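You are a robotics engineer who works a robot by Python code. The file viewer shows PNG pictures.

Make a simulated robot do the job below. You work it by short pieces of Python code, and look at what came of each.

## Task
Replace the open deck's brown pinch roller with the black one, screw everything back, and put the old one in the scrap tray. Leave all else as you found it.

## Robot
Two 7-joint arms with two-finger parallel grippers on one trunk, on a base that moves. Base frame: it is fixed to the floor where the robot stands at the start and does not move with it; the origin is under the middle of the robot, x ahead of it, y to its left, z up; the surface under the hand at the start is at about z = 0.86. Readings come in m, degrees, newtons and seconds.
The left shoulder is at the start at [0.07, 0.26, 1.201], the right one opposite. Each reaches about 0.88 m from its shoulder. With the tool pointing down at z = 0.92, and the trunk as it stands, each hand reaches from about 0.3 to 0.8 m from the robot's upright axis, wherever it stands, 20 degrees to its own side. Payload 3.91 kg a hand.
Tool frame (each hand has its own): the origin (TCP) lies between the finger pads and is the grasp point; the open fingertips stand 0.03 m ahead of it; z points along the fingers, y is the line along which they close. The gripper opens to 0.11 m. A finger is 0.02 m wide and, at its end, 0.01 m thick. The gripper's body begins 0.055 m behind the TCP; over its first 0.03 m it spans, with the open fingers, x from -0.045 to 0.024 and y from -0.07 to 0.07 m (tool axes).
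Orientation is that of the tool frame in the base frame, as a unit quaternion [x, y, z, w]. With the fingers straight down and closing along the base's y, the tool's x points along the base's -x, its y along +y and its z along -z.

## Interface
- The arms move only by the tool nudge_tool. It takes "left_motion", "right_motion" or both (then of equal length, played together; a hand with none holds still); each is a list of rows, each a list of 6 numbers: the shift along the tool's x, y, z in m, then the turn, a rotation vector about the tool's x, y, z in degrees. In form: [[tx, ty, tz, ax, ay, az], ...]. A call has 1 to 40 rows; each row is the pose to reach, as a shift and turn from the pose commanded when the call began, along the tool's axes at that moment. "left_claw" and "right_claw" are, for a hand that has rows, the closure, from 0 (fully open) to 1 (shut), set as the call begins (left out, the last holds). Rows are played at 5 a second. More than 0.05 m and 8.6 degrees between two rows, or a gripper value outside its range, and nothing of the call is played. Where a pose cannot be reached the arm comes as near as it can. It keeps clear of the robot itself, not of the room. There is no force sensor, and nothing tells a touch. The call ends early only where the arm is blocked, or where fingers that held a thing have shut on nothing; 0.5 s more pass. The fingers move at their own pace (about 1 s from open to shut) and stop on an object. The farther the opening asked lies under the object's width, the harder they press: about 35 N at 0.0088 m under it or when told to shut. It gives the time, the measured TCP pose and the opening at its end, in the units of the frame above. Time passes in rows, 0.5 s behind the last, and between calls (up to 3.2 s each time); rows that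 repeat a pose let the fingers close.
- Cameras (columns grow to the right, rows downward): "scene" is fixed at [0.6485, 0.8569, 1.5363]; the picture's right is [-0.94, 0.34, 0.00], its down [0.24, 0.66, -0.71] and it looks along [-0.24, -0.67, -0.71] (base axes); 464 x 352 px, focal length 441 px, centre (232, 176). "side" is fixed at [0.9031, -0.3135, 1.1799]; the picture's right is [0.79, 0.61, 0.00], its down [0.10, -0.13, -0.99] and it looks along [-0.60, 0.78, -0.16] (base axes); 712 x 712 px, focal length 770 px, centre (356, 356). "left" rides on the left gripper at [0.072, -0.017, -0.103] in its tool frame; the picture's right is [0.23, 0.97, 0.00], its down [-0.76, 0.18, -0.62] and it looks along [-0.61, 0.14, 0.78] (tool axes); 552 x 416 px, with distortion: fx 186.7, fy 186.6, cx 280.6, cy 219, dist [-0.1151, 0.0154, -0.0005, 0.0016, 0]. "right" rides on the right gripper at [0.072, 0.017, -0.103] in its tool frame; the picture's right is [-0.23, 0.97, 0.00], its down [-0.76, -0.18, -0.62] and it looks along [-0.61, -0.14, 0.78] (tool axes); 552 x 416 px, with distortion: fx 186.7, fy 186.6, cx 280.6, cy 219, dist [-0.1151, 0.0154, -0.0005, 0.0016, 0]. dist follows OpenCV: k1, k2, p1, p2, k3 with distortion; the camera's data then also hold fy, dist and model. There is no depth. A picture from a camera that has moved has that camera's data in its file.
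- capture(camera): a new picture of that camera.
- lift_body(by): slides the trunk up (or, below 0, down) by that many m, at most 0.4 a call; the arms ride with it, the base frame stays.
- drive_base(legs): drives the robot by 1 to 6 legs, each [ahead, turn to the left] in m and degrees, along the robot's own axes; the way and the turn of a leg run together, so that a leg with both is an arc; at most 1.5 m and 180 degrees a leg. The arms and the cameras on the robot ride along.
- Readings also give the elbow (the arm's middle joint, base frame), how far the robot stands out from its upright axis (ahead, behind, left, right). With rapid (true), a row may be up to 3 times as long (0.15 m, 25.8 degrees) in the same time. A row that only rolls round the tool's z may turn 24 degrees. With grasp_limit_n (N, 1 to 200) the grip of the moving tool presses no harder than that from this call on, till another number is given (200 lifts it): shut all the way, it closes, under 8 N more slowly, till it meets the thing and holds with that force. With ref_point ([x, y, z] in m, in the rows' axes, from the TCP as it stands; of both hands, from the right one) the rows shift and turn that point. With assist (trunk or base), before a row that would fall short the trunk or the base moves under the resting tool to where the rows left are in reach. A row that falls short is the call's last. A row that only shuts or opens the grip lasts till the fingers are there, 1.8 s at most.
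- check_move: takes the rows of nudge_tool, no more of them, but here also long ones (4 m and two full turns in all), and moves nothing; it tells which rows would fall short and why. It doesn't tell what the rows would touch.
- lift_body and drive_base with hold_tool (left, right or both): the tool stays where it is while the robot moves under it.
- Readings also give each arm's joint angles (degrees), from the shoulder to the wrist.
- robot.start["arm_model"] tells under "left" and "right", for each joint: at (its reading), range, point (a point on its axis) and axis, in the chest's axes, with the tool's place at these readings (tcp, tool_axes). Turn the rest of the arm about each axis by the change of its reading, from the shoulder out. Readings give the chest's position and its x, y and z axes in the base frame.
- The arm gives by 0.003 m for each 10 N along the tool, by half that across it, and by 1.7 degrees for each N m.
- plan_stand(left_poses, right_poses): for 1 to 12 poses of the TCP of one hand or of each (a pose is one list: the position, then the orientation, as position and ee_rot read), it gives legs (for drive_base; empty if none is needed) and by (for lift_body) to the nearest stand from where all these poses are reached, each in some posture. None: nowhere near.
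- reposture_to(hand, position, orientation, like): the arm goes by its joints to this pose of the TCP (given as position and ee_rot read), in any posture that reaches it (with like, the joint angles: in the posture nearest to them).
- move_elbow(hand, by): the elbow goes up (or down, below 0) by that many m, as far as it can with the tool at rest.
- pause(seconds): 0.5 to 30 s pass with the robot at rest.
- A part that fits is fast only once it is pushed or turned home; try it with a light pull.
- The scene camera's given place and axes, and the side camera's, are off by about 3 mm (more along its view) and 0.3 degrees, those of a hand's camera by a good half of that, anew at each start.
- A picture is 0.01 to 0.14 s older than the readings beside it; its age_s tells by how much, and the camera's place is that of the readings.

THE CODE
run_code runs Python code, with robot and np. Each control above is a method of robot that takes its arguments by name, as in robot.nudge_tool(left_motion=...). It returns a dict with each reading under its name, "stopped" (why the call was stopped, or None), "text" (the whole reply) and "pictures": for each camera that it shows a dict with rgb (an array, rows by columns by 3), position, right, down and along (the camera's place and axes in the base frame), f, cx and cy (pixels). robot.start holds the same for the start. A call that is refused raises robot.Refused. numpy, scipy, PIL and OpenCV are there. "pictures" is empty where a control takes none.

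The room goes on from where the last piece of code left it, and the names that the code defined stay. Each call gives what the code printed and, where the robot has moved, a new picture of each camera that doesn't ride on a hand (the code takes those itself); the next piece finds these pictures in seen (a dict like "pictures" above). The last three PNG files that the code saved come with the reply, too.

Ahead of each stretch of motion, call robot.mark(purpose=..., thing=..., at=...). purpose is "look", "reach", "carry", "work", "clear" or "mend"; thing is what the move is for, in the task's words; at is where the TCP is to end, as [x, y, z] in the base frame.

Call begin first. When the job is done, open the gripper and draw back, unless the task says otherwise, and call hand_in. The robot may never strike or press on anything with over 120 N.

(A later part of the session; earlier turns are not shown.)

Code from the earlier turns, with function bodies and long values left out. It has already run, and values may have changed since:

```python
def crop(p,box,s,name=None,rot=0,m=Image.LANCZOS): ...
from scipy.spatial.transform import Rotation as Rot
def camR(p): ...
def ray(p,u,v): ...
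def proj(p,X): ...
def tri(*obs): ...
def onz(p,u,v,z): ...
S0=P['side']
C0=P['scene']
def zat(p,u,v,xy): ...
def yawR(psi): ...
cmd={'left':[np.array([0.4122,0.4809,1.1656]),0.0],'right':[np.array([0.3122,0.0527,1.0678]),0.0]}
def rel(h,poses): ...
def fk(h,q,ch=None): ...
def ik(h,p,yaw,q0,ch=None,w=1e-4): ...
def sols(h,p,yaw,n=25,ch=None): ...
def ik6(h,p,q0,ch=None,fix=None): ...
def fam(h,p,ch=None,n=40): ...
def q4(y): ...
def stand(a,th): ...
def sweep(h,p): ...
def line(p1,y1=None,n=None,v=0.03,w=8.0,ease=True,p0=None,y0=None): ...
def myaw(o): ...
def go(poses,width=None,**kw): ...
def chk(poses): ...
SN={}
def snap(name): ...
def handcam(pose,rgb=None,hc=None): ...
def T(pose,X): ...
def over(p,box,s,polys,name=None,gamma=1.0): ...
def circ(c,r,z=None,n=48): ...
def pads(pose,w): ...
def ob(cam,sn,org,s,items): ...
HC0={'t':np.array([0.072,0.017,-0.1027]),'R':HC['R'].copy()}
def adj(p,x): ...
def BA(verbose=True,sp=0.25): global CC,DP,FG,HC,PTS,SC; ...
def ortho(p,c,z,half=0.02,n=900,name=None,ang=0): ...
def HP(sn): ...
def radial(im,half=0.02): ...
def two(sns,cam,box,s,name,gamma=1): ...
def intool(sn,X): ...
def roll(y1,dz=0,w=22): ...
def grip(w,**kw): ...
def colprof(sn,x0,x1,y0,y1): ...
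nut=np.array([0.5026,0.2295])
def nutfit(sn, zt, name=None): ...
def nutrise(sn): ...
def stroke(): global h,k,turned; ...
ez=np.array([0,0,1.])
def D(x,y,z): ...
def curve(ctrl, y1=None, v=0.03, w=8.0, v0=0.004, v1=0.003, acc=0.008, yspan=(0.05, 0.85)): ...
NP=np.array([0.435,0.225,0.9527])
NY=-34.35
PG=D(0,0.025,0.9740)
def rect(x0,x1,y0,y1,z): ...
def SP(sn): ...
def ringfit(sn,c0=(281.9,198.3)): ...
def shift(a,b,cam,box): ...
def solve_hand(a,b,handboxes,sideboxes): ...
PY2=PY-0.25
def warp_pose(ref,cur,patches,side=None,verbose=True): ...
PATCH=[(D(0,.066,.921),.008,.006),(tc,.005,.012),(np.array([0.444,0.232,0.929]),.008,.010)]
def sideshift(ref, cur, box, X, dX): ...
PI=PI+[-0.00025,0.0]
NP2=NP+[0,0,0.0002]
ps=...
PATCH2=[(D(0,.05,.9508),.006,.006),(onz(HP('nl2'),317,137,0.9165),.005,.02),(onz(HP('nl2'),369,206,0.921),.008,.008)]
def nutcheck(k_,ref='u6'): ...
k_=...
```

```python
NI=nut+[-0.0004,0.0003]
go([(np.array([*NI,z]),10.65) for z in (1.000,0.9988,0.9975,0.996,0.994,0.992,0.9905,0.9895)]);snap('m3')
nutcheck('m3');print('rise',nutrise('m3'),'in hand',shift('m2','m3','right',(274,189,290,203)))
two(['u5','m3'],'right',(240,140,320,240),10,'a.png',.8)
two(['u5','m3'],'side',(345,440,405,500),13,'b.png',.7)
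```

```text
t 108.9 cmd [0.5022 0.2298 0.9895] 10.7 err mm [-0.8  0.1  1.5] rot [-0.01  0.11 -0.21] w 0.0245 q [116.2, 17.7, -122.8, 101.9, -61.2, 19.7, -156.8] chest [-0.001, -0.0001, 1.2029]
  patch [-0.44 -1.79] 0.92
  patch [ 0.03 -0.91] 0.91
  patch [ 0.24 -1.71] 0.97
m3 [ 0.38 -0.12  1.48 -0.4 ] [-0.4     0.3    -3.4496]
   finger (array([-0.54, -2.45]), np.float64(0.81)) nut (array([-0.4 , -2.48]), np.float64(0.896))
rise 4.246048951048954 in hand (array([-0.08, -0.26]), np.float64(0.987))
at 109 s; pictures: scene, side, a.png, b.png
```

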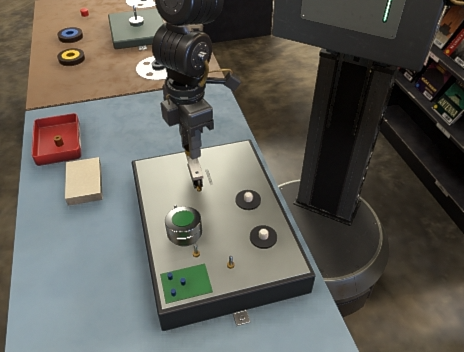

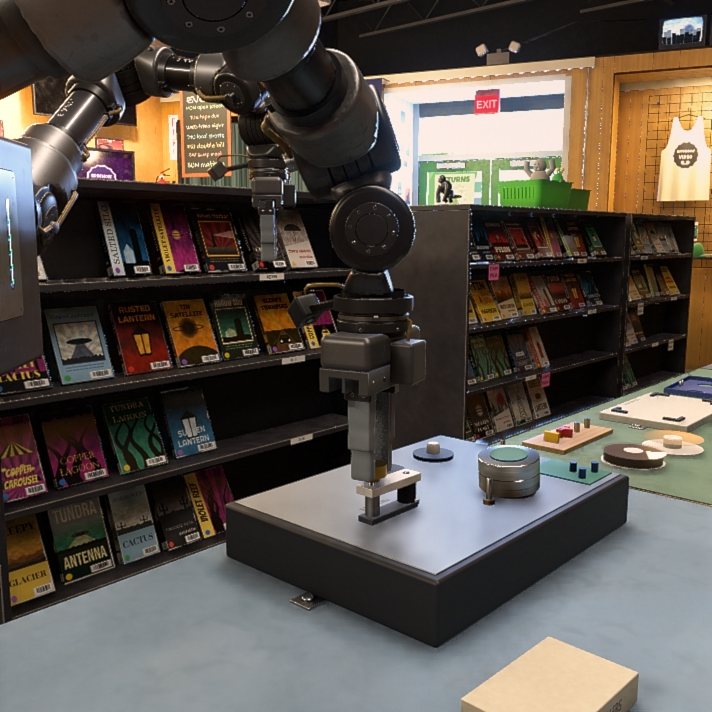

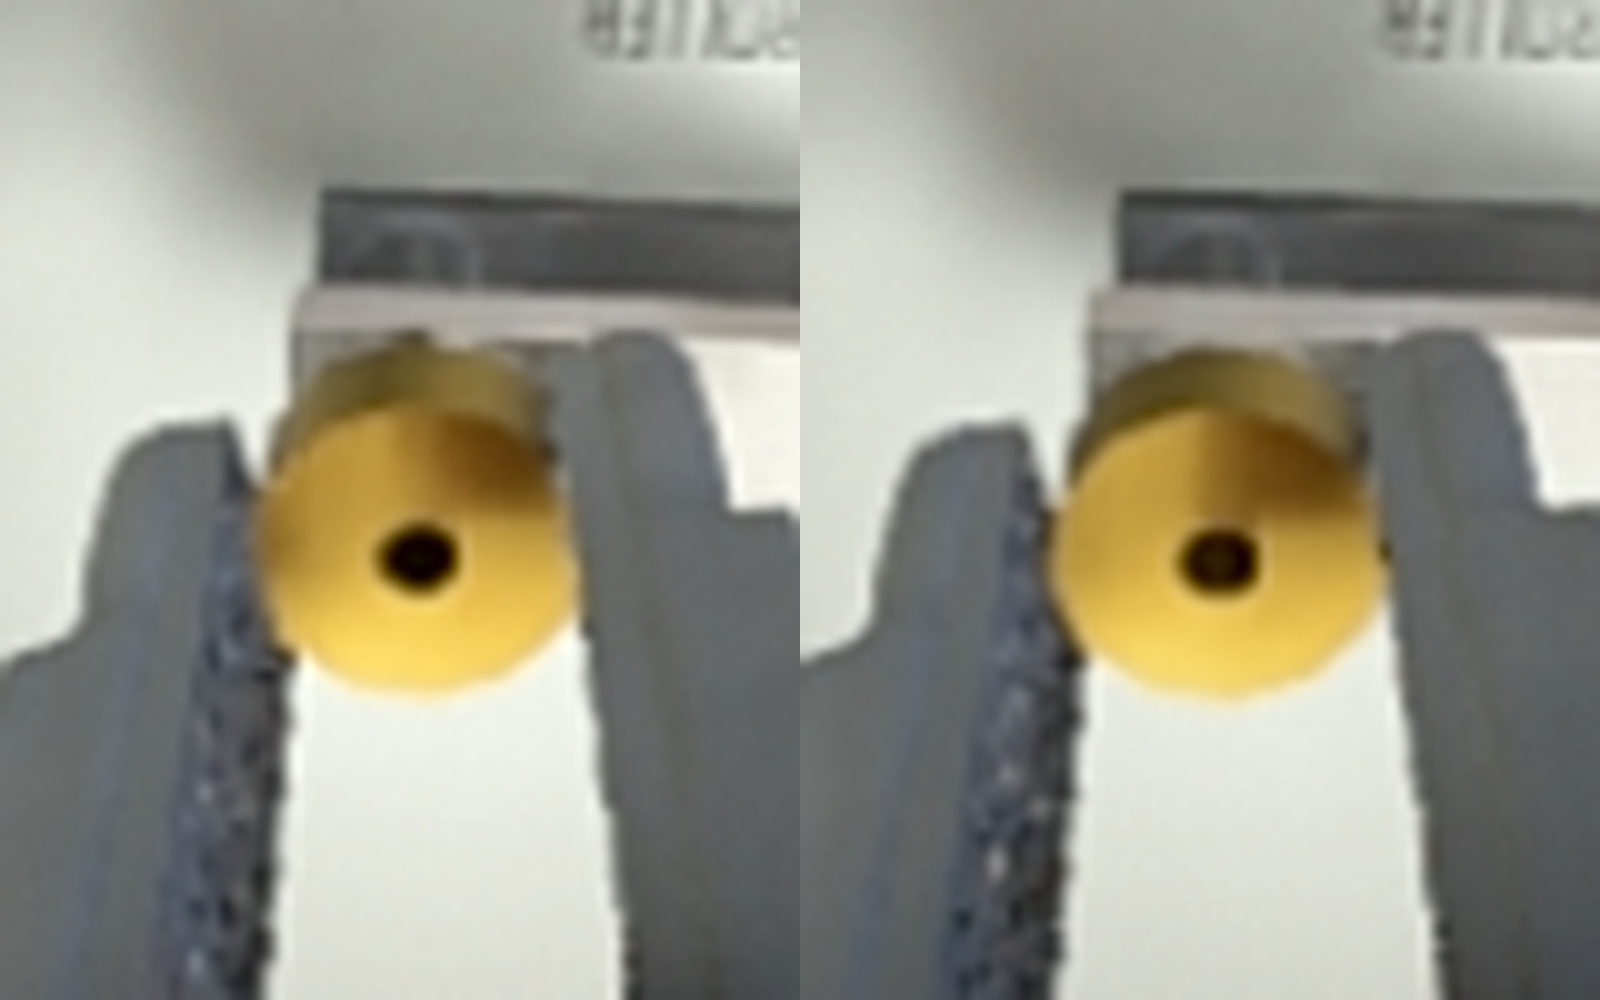

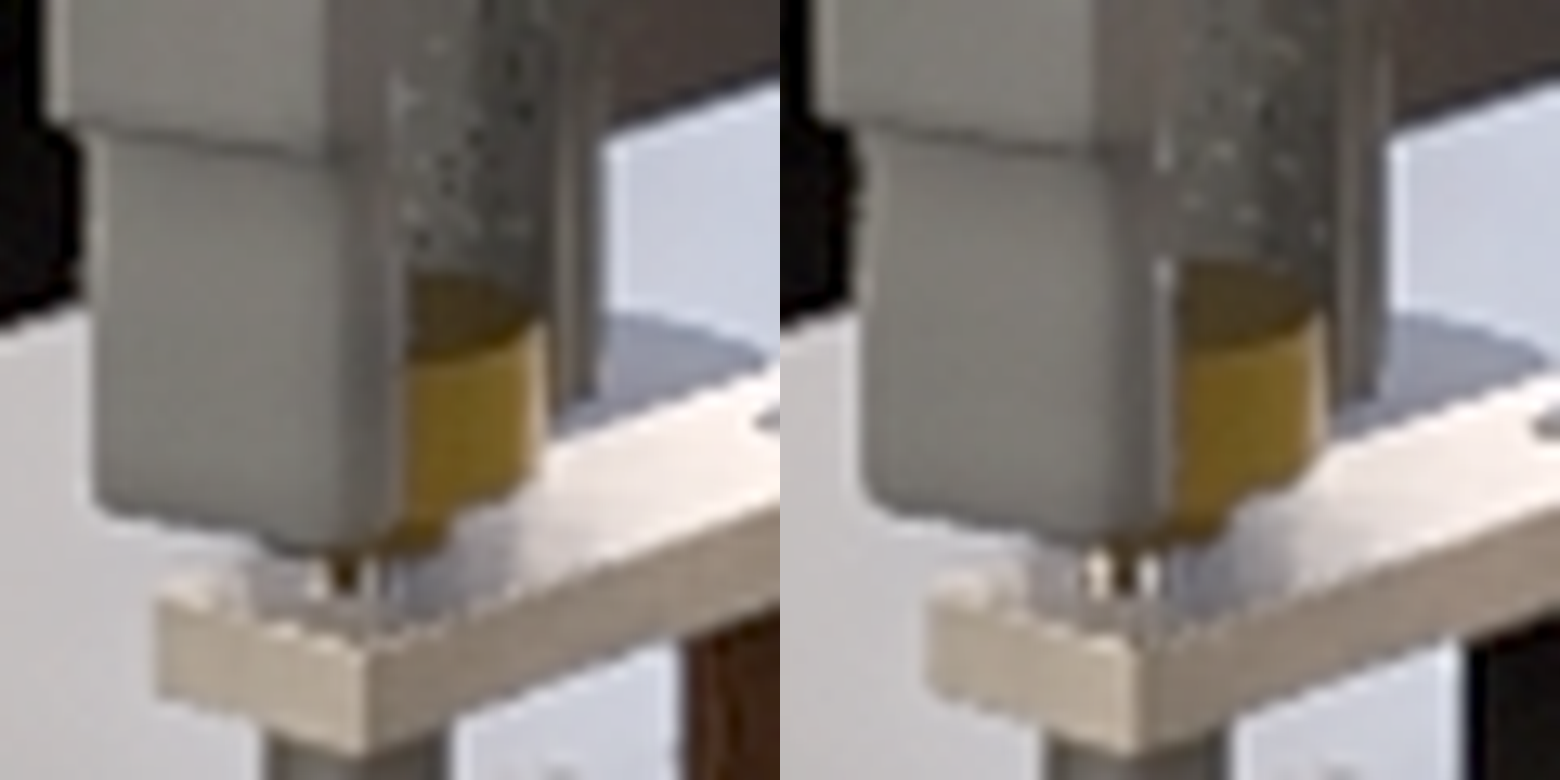

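```python
robot.mark(purpose='work',thing="screw the thumb nut down",at=[*map(float,nut),0.9872])
go(line([*nut,0.9890],-289.35,w=22));snap('s1')
def riseL(sn):
    b=colprof(sn,360,365,464,488)[:,2]
    i=max(j for j in range(3,len(b)-1) if b[j]<80<=b[j+1] and b[max(j-4,0):j].mean()<45)
    return 464+i+(80-b[i])/(b[i+1]-b[i])
v0=riseL('n_grip2')
def RL(sn): return round((v0-riseL(sn))*0.9,2)
print([(k_,RL(k_)) for k_ in ('n_open','n_grip2','u3g','u4g','u5g','u6g','s1')])
two(['u6g','s1'],'right',(240,140,320,240),10,'a.png',.8)
two(['u6g','s1'],'side',(345,440,405,500),13,'b.png',.7)
```

```text
t 112.5 cmd [0.5026 0.2295 0.989 ] -289.4 err mm [-0.6  0.   2.7] rot [-0.16  0.03 -0.19] w 0.0245 q [110.5, 20.1, -112.9, 100.4, -71.5, 16.3, 140.3] chest [0.0001, 0.0, 1.2017]
[('n_open', np.float64(0.01)), ('n_grip2', np.float64(0.0)), ('u3g', np.float64(1.02)), ('u4g', np.float64(1.93)), ('u5g', np.float64(2.84)), ('u6g', np.float64(3.49)), ('s1', np.float64(3.45))]
at 113 s; pictures: scene, side, a.png, b.png
```

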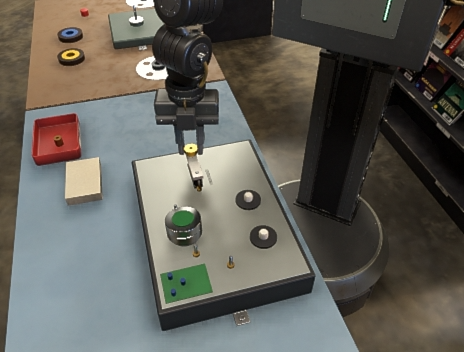

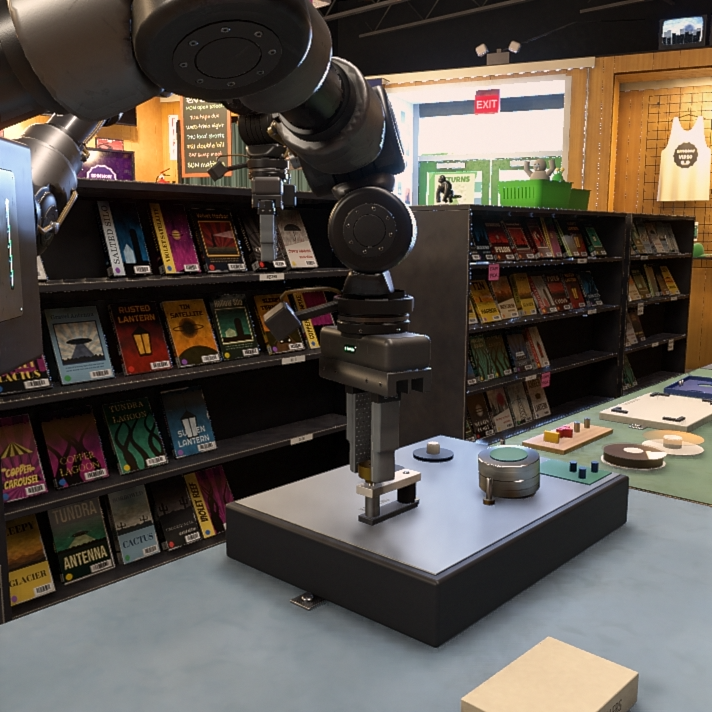

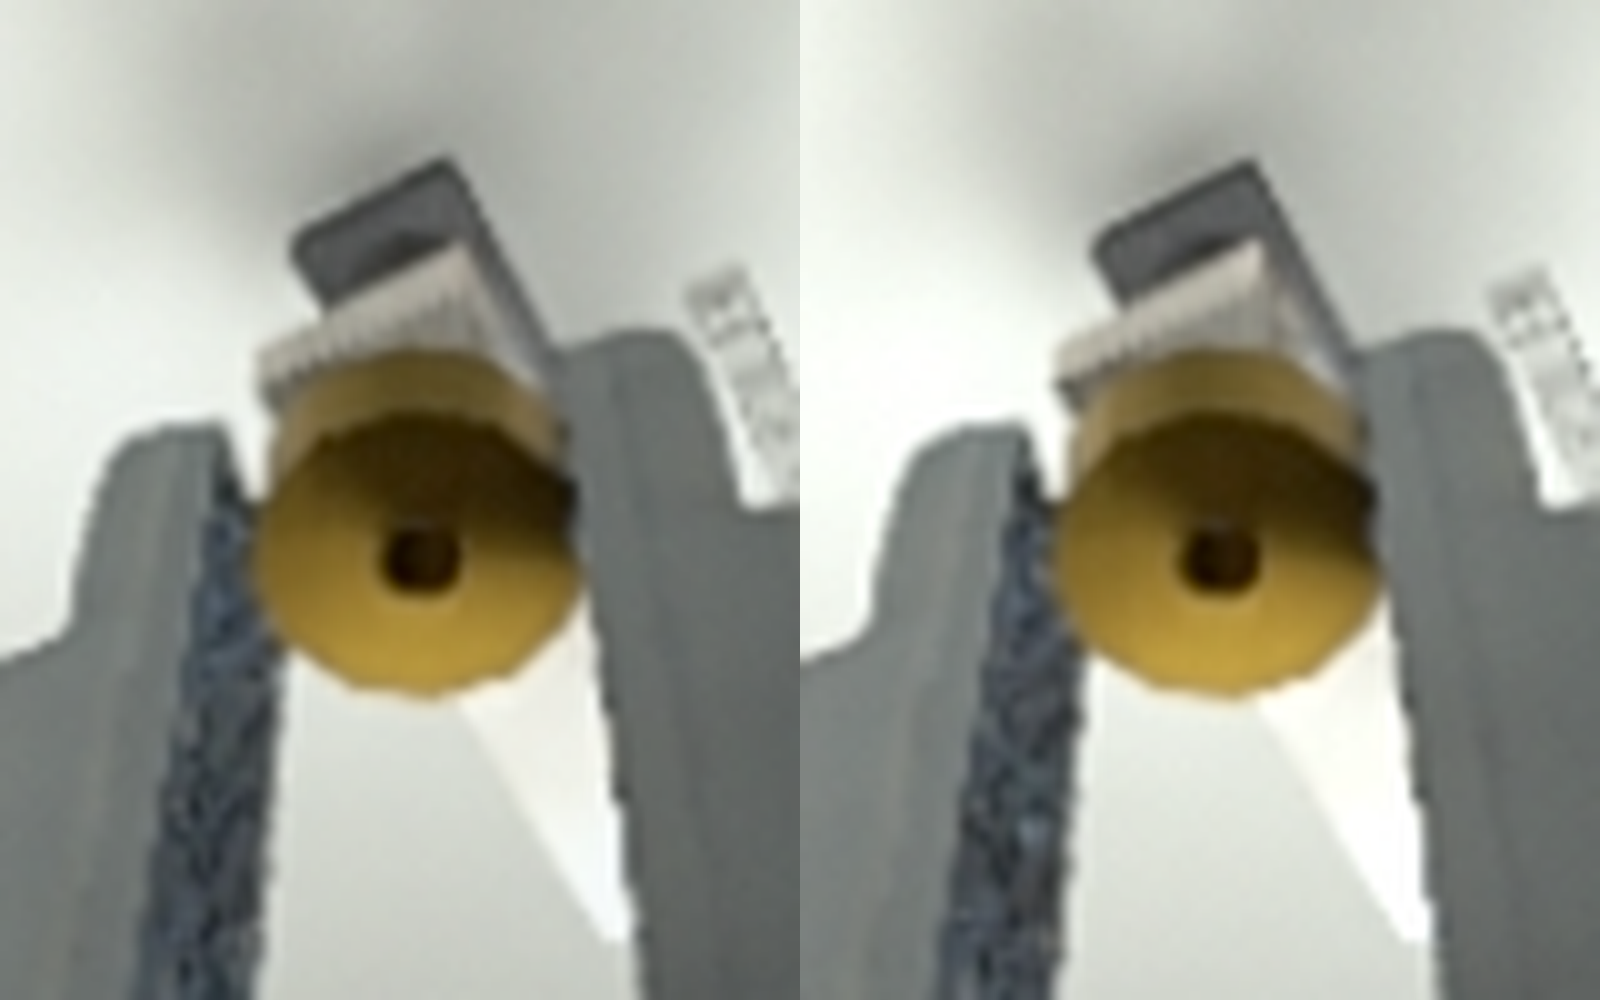

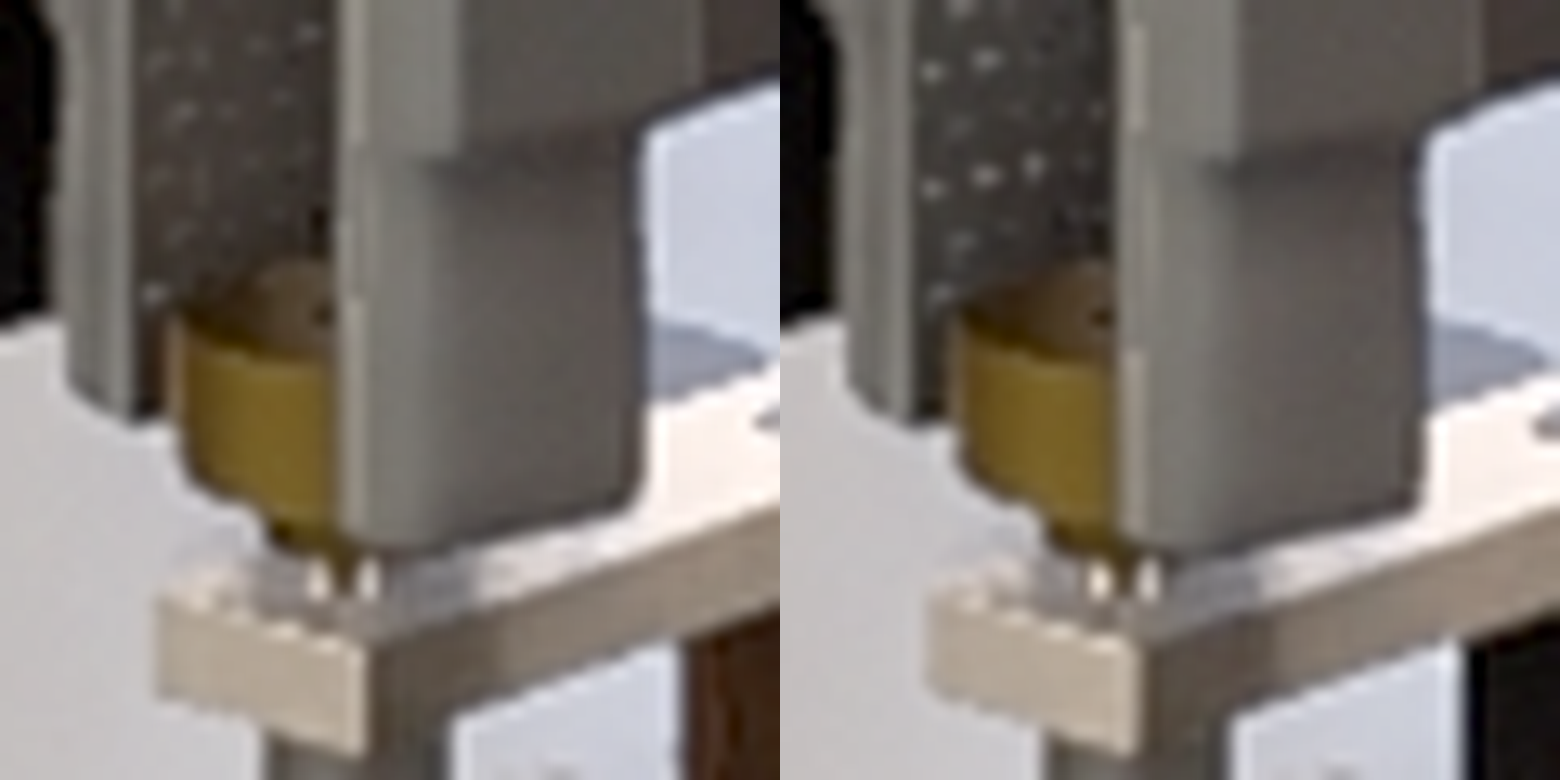

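```python
left=1200.
for j in (2,3,4):
    grip(0.034)
    go(line([*nut,0.9872+left/360000],10.65,w=23));snap(f's{j}b')
    hh=nutrise(f's{j}b');print('height',round(hh,2),'expected',round(left/360,2))
    if abs(hh-left/360)>0.4: break
    grip(0.0);snap(f's{j}g')
    go(roll(-309.35,-0.0012,w=23));snap(f's{j}');left-=320;print('left',left,RL(f's{j}'))
two([f's{j}g',f's{j}'],'right',(240,140,320,240),10,'a.png',.8)
two(['n_grip2',f's{j}'],'side',(345,440,405,500),13,'b.png',.7)
```

```text
t 113.5 cmd [0.5026 0.2295 0.989 ] -289.4 err mm [-0.6  0.3  0.2] rot [-0.16  0.03 -0.19] w 0.0335 q [110.3, 20.1, -112.8, 100.4, -71.5, 16.1, 140.4] chest [0.0, 0.0004, 1.2016]
t 117.1 cmd [0.5026 0.2295 0.9905] 10.6 err mm [0.7 0.3 0.2] rot [0.11 0.01 0.02] w 0.0335 q [120.1, 15.3, -130.1, 103.0, -53.5, 21.4, -154.8] chest [0.0001, 0.0005, 1.2011]
height 3.2 expected 3.33
t 117.6 cmd [0.5026 0.2295 0.9905] 10.6 err mm [0.2 0.  0.2] rot [ 0.12 -0.1  -0.1 ] w 0.0234 q [120.0, 15.3, -130.0, 103.0, -53.5, 21.4, -154.6] chest [-0.0001, 0.0004, 1.2011]
t 121.3 cmd [0.5026 0.2295 0.9893] -309.4 err mm [ 0.1  0.3 -0. ] rot [ 0.15 -0.05  0.02] w 0.023 q [110.8, 20.2, -113.2, 100.9, -70.9, 16.1, 160.3] chest [-0.0004, -0.0006, 1.2014]
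left 880.0 2.59
t 122.1 cmd [0.5026 0.2295 0.9893] -309.4 err mm [ 0.2  0.7 -0.1] rot [ 0.05 -0.1  -0.08] w 0.0339 q [110.8, 20.3, -113.1, 100.8, -70.9, 16.1, 160.4] chest [-0.0003, -0.0003, 1.2014]
t 125.7 cmd [0.5026 0.2295 0.9896] 10.6 err mm [ 0.6  0.5 -0.5] rot [0.11 0.01 0.13] w 0.0339 q [119.5, 15.7, -129.3, 102.9, -54.2, 21.0, -155.0] chest [0.0001, -0.0001, 1.2021]
height 2.37 expected 2.44
t 126.3 cmd [0.5026 0.2295 0.9896] 10.6 err mm [-0.3  0.6  0.1] rot [0.11 0.01 0.13] w 0.0232 q [119.5, 15.6, -129.3, 102.8, -54.3, 21.1, -155.1] chest [-0.0001, -0.0002, 1.2022]
t 129.9 cmd [0.5026 0.2295 0.9884] -309.4 err mm [0.  1.1 0.7] rot [ 0.1   0.05 -0.08] w 0.0232 q [110.3, 20.3, -112.7, 100.6, -71.3, 15.8, 160.3] chest [-0.0007, 0.0007, 1.2006]
left 560.0 1.61
t 130.4 cmd [0.5026 0.2295 0.9884] -309.4 err mm [0.1 1.4 0.5] rot [ 0.15 -0.05 -0.24] w 0.0341 q [110.3, 20.4, -112.7, 100.6, -71.3, 15.8, 160.4] chest [-0.0007, 0.0011, 1.2006]
t 134.1 cmd [0.5026 0.2295 0.9888] 10.6 err mm [-1.   0.2 -1.2] rot [ 0.14 -0.22 -0.1 ] w 0.0341 q [119.4, 15.6, -129.2, 103.0, -54.4, 20.8, -154.6] chest [-0.0005, 0.001, 1.2004]
height 1.56 expected 1.56
t 134.9 cmd [0.5026 0.2295 0.9888] 10.6 err mm [-1.1 -0.5  0.9] rot [ 0.25 -0.21 -0.21] w 0.0237 q [119.5, 15.7, -129.1, 103.2, -54.4, 20.8, -154.5] chest [-0.0008, 0.0011, 1.2004]
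t 138.6 cmd [0.5026 0.2295 0.9876] -309.4 err mm [-0.5  0.8  0.4] rot [ 0.05 -0.1   0.02] w 0.0232 q [110.4, 20.3, -112.8, 100.7, -71.3, 15.9, 160.3] chest [-0.0008, 0.0009, 1.2003]
left 240.0 0.75
at 139 s; pictures: scene, side, a.png, b.png
```

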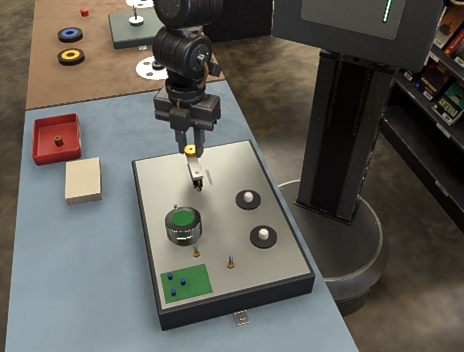

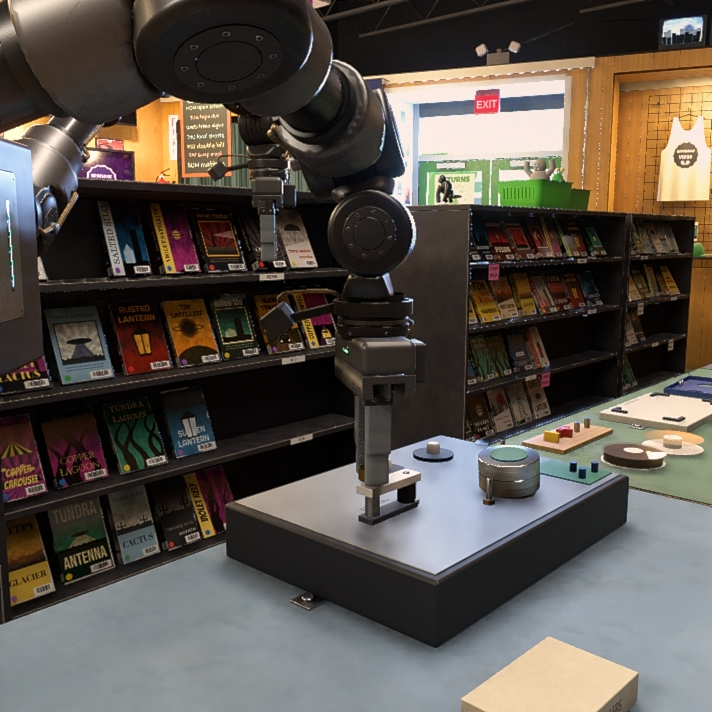

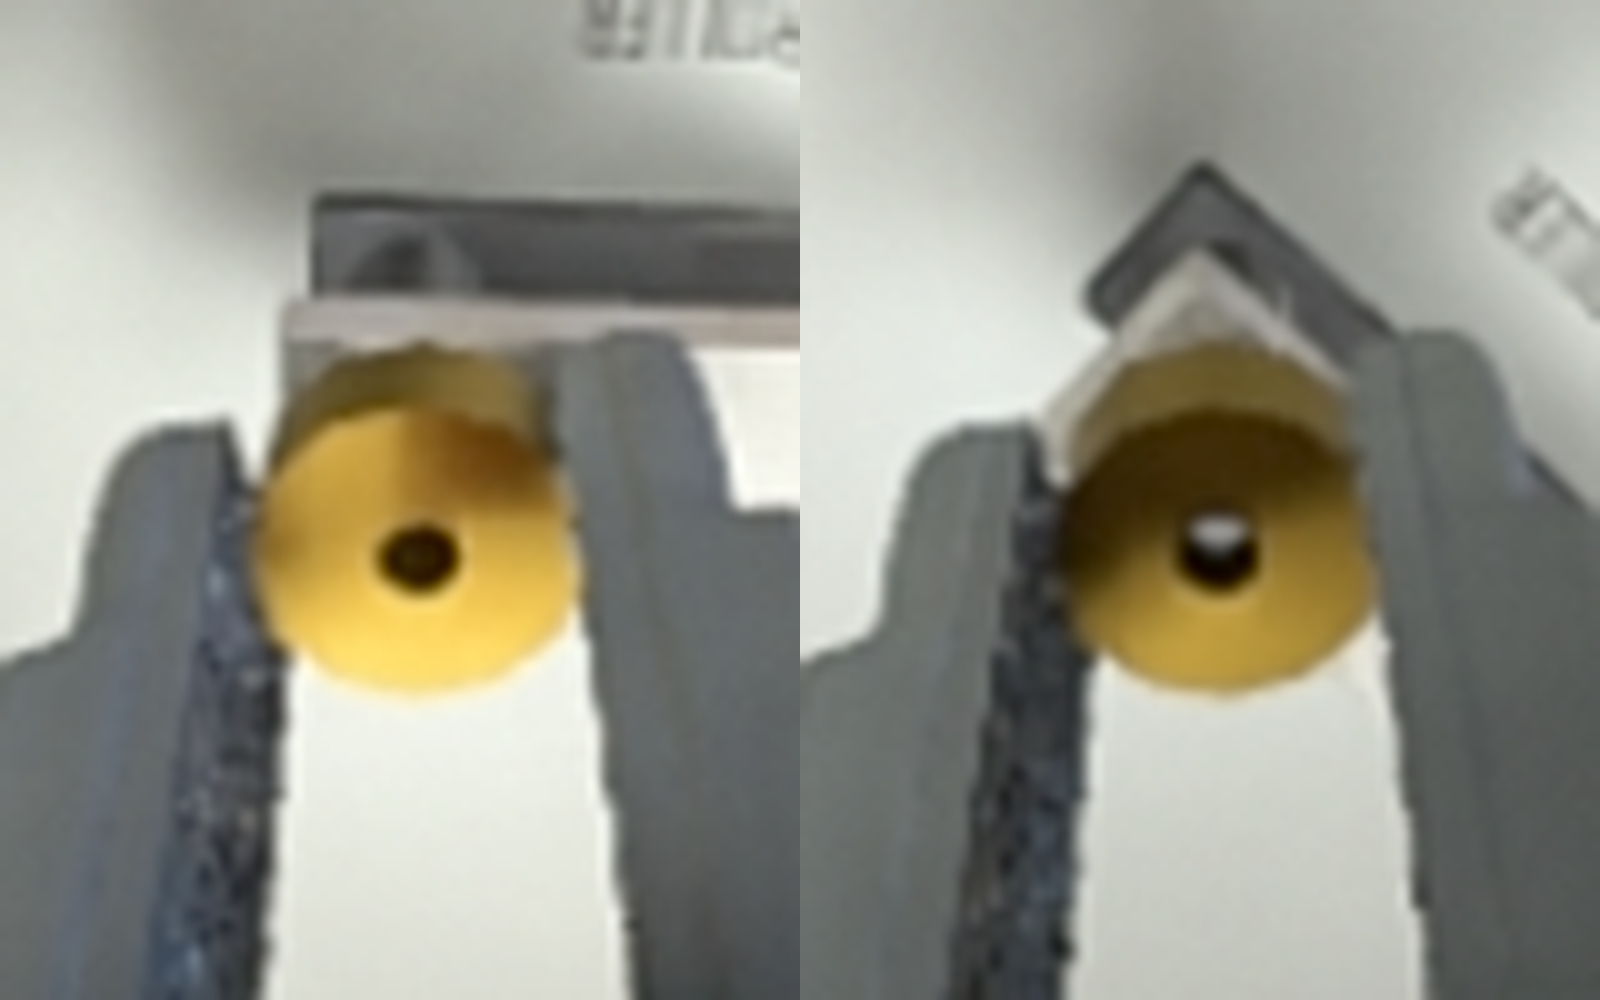

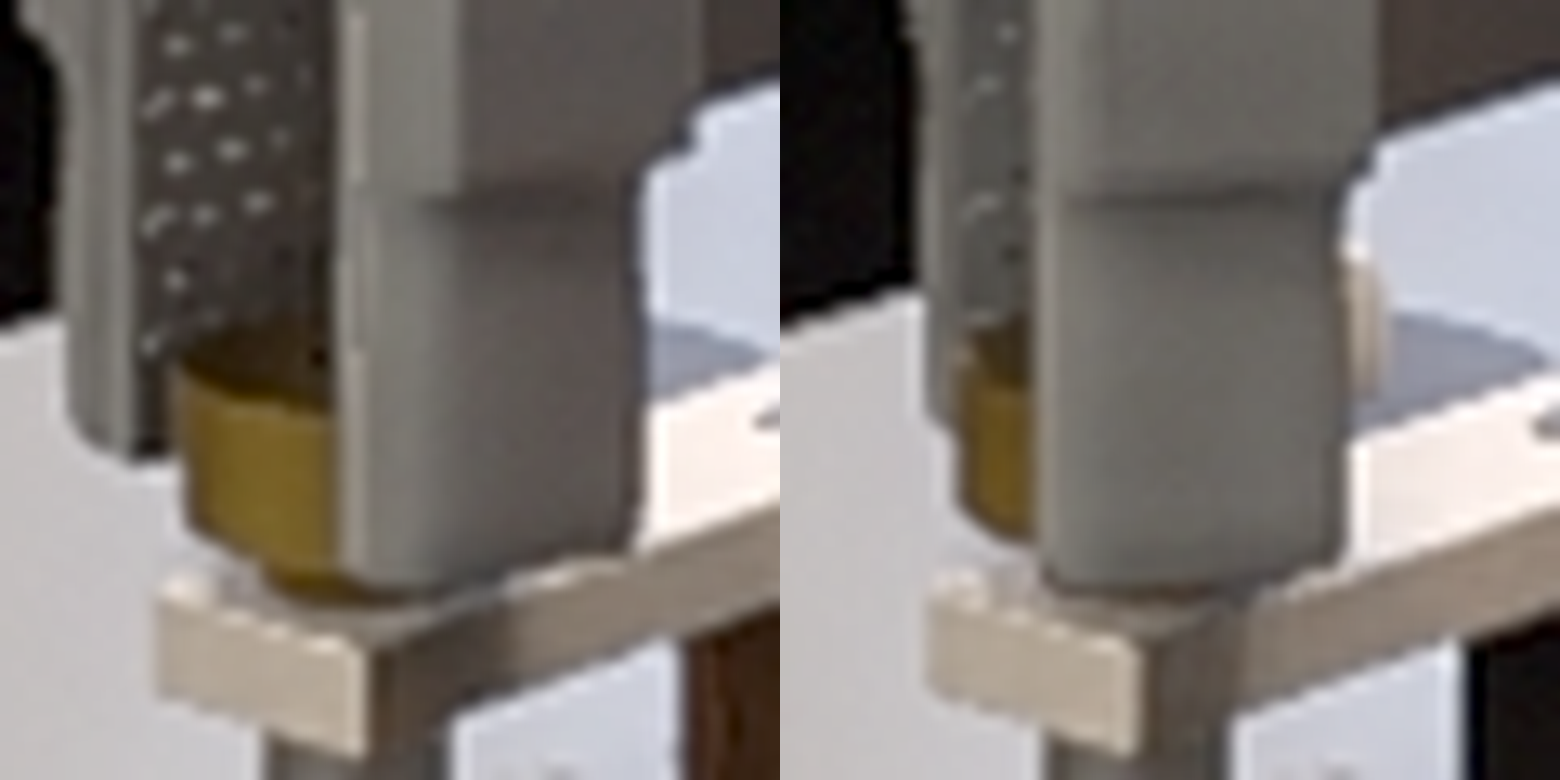

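```python
grip(0.034)
go(line([*nut,0.9877],10.65,w=23));snap('s5b');print('height',round(nutrise('s5b'),2))
grip(0.0);snap('s5g')
o=go(roll(10.65-228,-0.0008,w=22));snap('s5')
n=0
while myaw(o)[2]<0.5 and n<5:
    p,y=cmd['right'];o=go([(p,y-5),(p,y-10)]);n+=1;snap(f's5_{n}')
last=f's5_{n}' if n else 's5'
two(['s5',last],'right',(240,140,320,240),10,'a.png',.8)
two(['hover',last],'side',(345,440,405,500),13,'b.png',.7)
```

```text
t 139.4 cmd [0.5026 0.2295 0.9876] -309.4 err mm [-0.4  1.   0.3] rot [-0.05  0.1  -0.24] w 0.0344 q [110.3, 20.3, -112.8, 100.7, -71.3, 15.9, 160.4] chest [-0.0007, 0.001, 1.2003]
t 143.0 cmd [0.5026 0.2295 0.9877] 10.6 err mm [0.3 1.6 0.7] rot [-0.23 -0.02  0.13] w 0.0344 q [119.3, 15.3, -129.4, 102.5, -54.4, 21.4, -155.1] chest [-0.0007, 0.0012, 1.2008]
height 0.71
t 143.6 cmd [0.5026 0.2295 0.9877] 10.6 err mm [0.1 0.7 0.9] rot [-0.23 -0.02  0.13] w 0.0241 q [119.3, 15.4, -129.4, 102.6, -54.4, 21.3, -155.0] chest [-0.0007, 0.001, 1.2008]
t 146.6 cmd [0.5026 0.2295 0.9869] -217.3 err mm [0.2 0.6 1.2] rot [0.04 0.11 0.99] w 0.0233 q [111.0, 20.0, -114.3, 100.8, -69.7, 16.3, 67.6] chest [-0.0006, 0.001, 1.2006]
at 147 s; pictures: scene, side, a.png, b.png
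```

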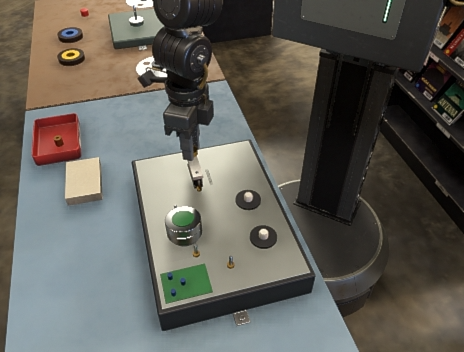

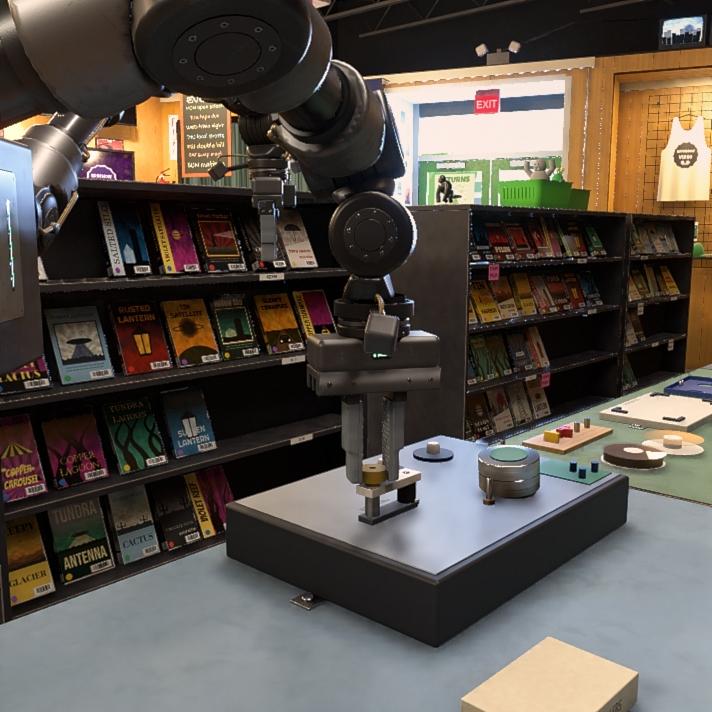

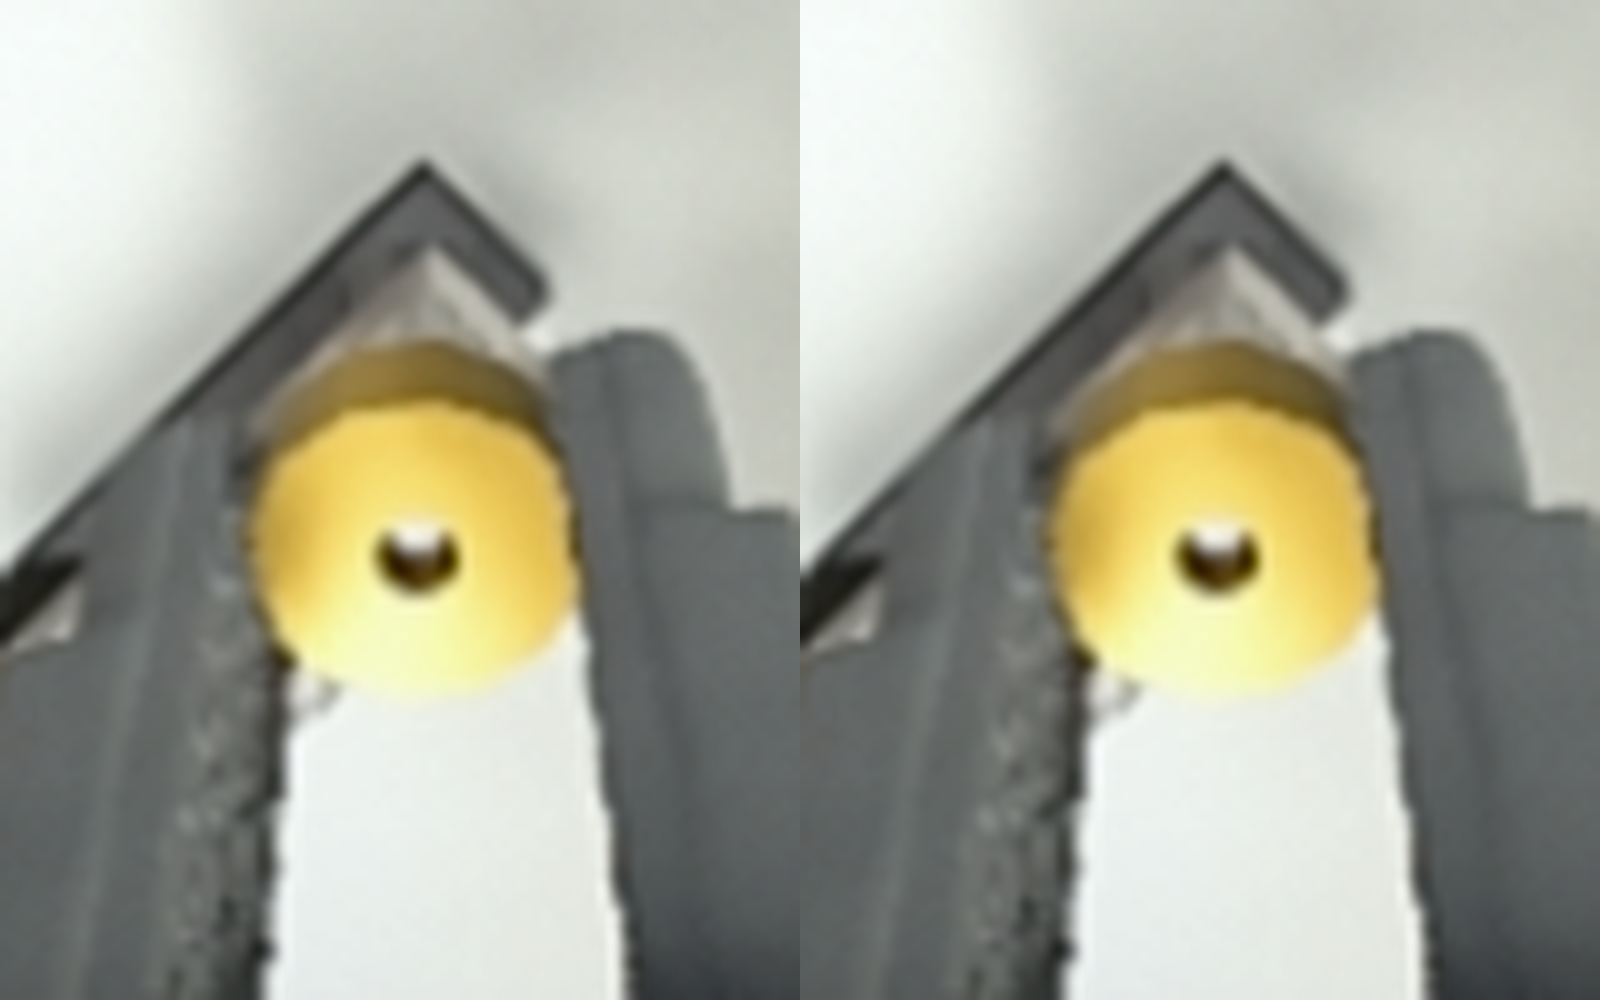

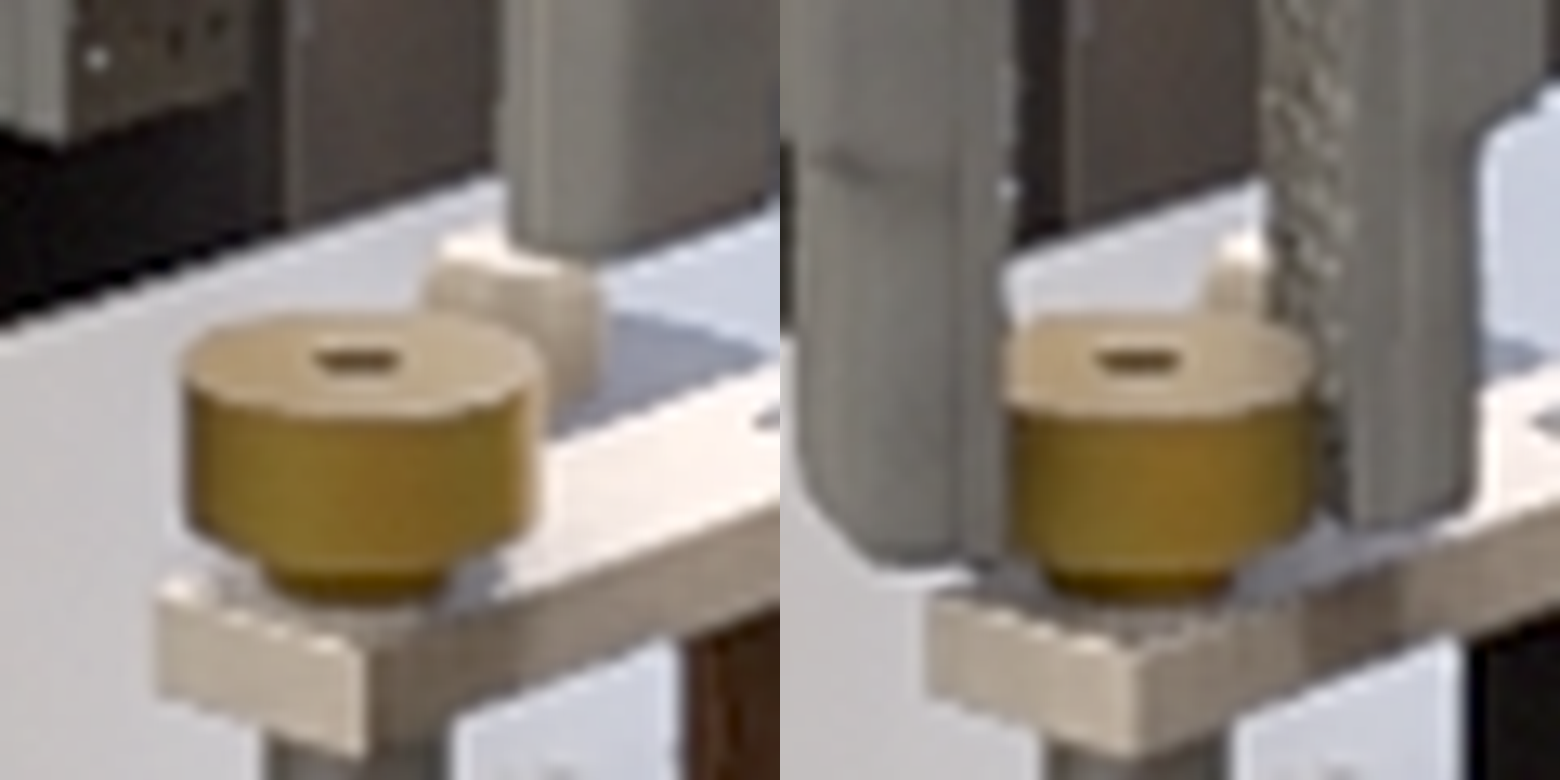

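```python
snap('s6')
def camyaw(k_):
    Rt=Rot.from_matrix(camR(SN[k_]['right'])@HC0['R'].T);return (Rt*yawR(SN[k_]['cmd'][1]).inv()).as_rotvec(degrees=True).round(2)
for k_ in ('s2','s3','s4','s5','s6'): print(k_,camyaw(k_))
print('nut vs start',shift('hover','s6','side',(366,464,381,475)),shift('hover','s6','side',(366,475,381,488)))
for k_ in ('hover','s6'): print(colprof(k_,369,377,464,490)[:,2].round(0))
print('far features moved',shift('s5','s6','right',(150,215,215,250)))
two(['s5','s6'],'right',(0,0,552,300),1.5,'a.png')
```

```text
s2 [ 0.05 -0.01  0.02]
s3 [ 0.07  0.04 -0.28]
s4 [-0.01  0.11 -0.06]
s5 [-0.07  0.09  0.84]
s6 [-0.07  0.09  0.84]
nut vs start (array([0.02, 0.  ]), np.float64(0.982)) (array([0.48, 0.15]), np.float64(0.884))
[123. 114. 114.  48.  68. 112. 107. 105.  39.  20.  19.  17.  17.  17.  17.  17.  16.  17.  20.  25.   2.   4.  28.  81.  84. 101.]
[121. 113. 113.  48.  65. 110. 104.  98.  36.  19.  18.  17.  16.  16.  16.  17.  18.  18.  20.  25.   1.   4.  27.  71.  79. 106.]
far features moved (array([ 0., -0.]), np.float64(0.999))
at 147 s; pictures: a.png
```

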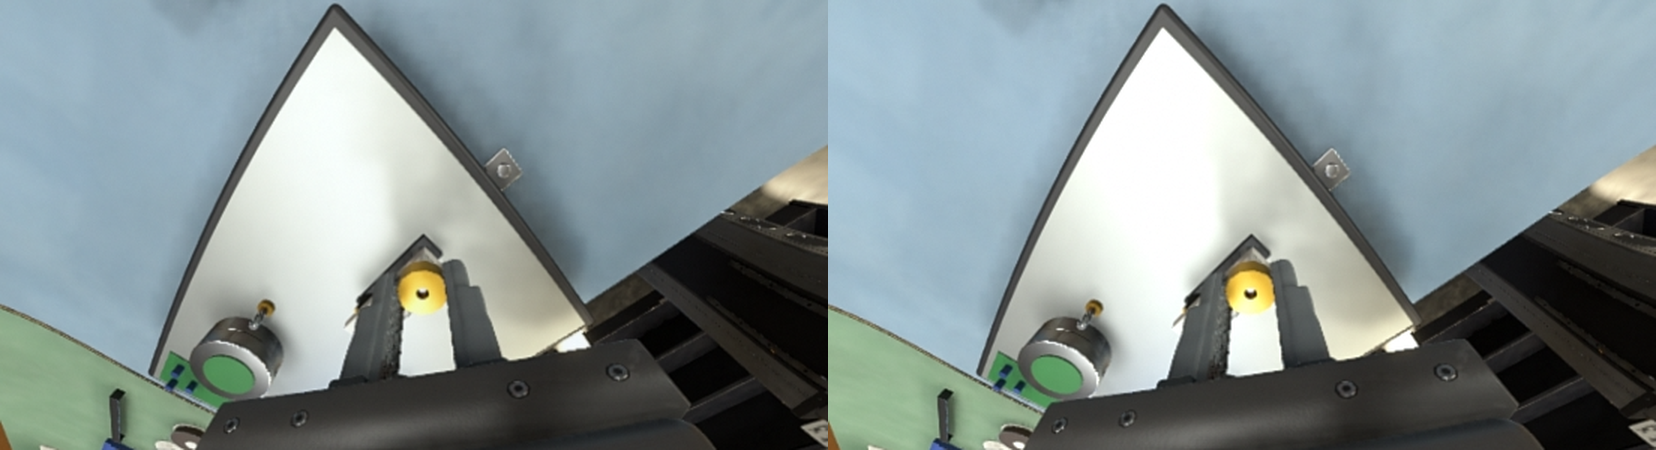

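```python
END=np.array([0.47,0.15,1.10])
robot.mark(purpose='clear',thing="thumb nut, screwed tight",at=list(map(float,END)))
grip(0.04);snap('e0')
ps=curve([[*nut,1.02],[*nut,1.07],END],v=0.035,v1=0.005,acc=0.009)
go(ps,width=0.11);snap('e1')
print('nut vs start',shift('hover','e1','side',(366,464,381,475)))
SN['start']={'side':S0,'scene':C0}
two(['start','e1'],'side',(345,450,435,535),9,'a.png',.8)
two(['start','e1'],'scene',(10,90,330,340),2.5,'b.png')
crop(SN['e1']['right'],(0,0,552,416),2.4,'c.png')
```

```text
t 147.1 cmd [0.5026 0.2295 0.9869] -217.3 err mm [0.3 0.5 0.5] rot [ 0.11 -0.04  0.01] w 0.0401 q [110.9, 20.1, -114.2, 100.8, -69.8, 16.3, 68.4] chest [-0.0007, 0.001, 1.2006]
t 149.5 cmd [0.47 0.15 1.1 ] -217.3 err mm [-1.   0.9  1. ] rot [ 0.04  0.11 -0.21] w 0.1099 q [130.7, 28.2, -115.1, 119.6, -68.5, 28.7, 78.0] chest [-0.0009, 0.0003, 1.2024]
nut vs start (array([ 0.02, -0.  ]), np.float64(0.992))
at 150 s; pictures: scene, side, a.png, b.png, c.png
```

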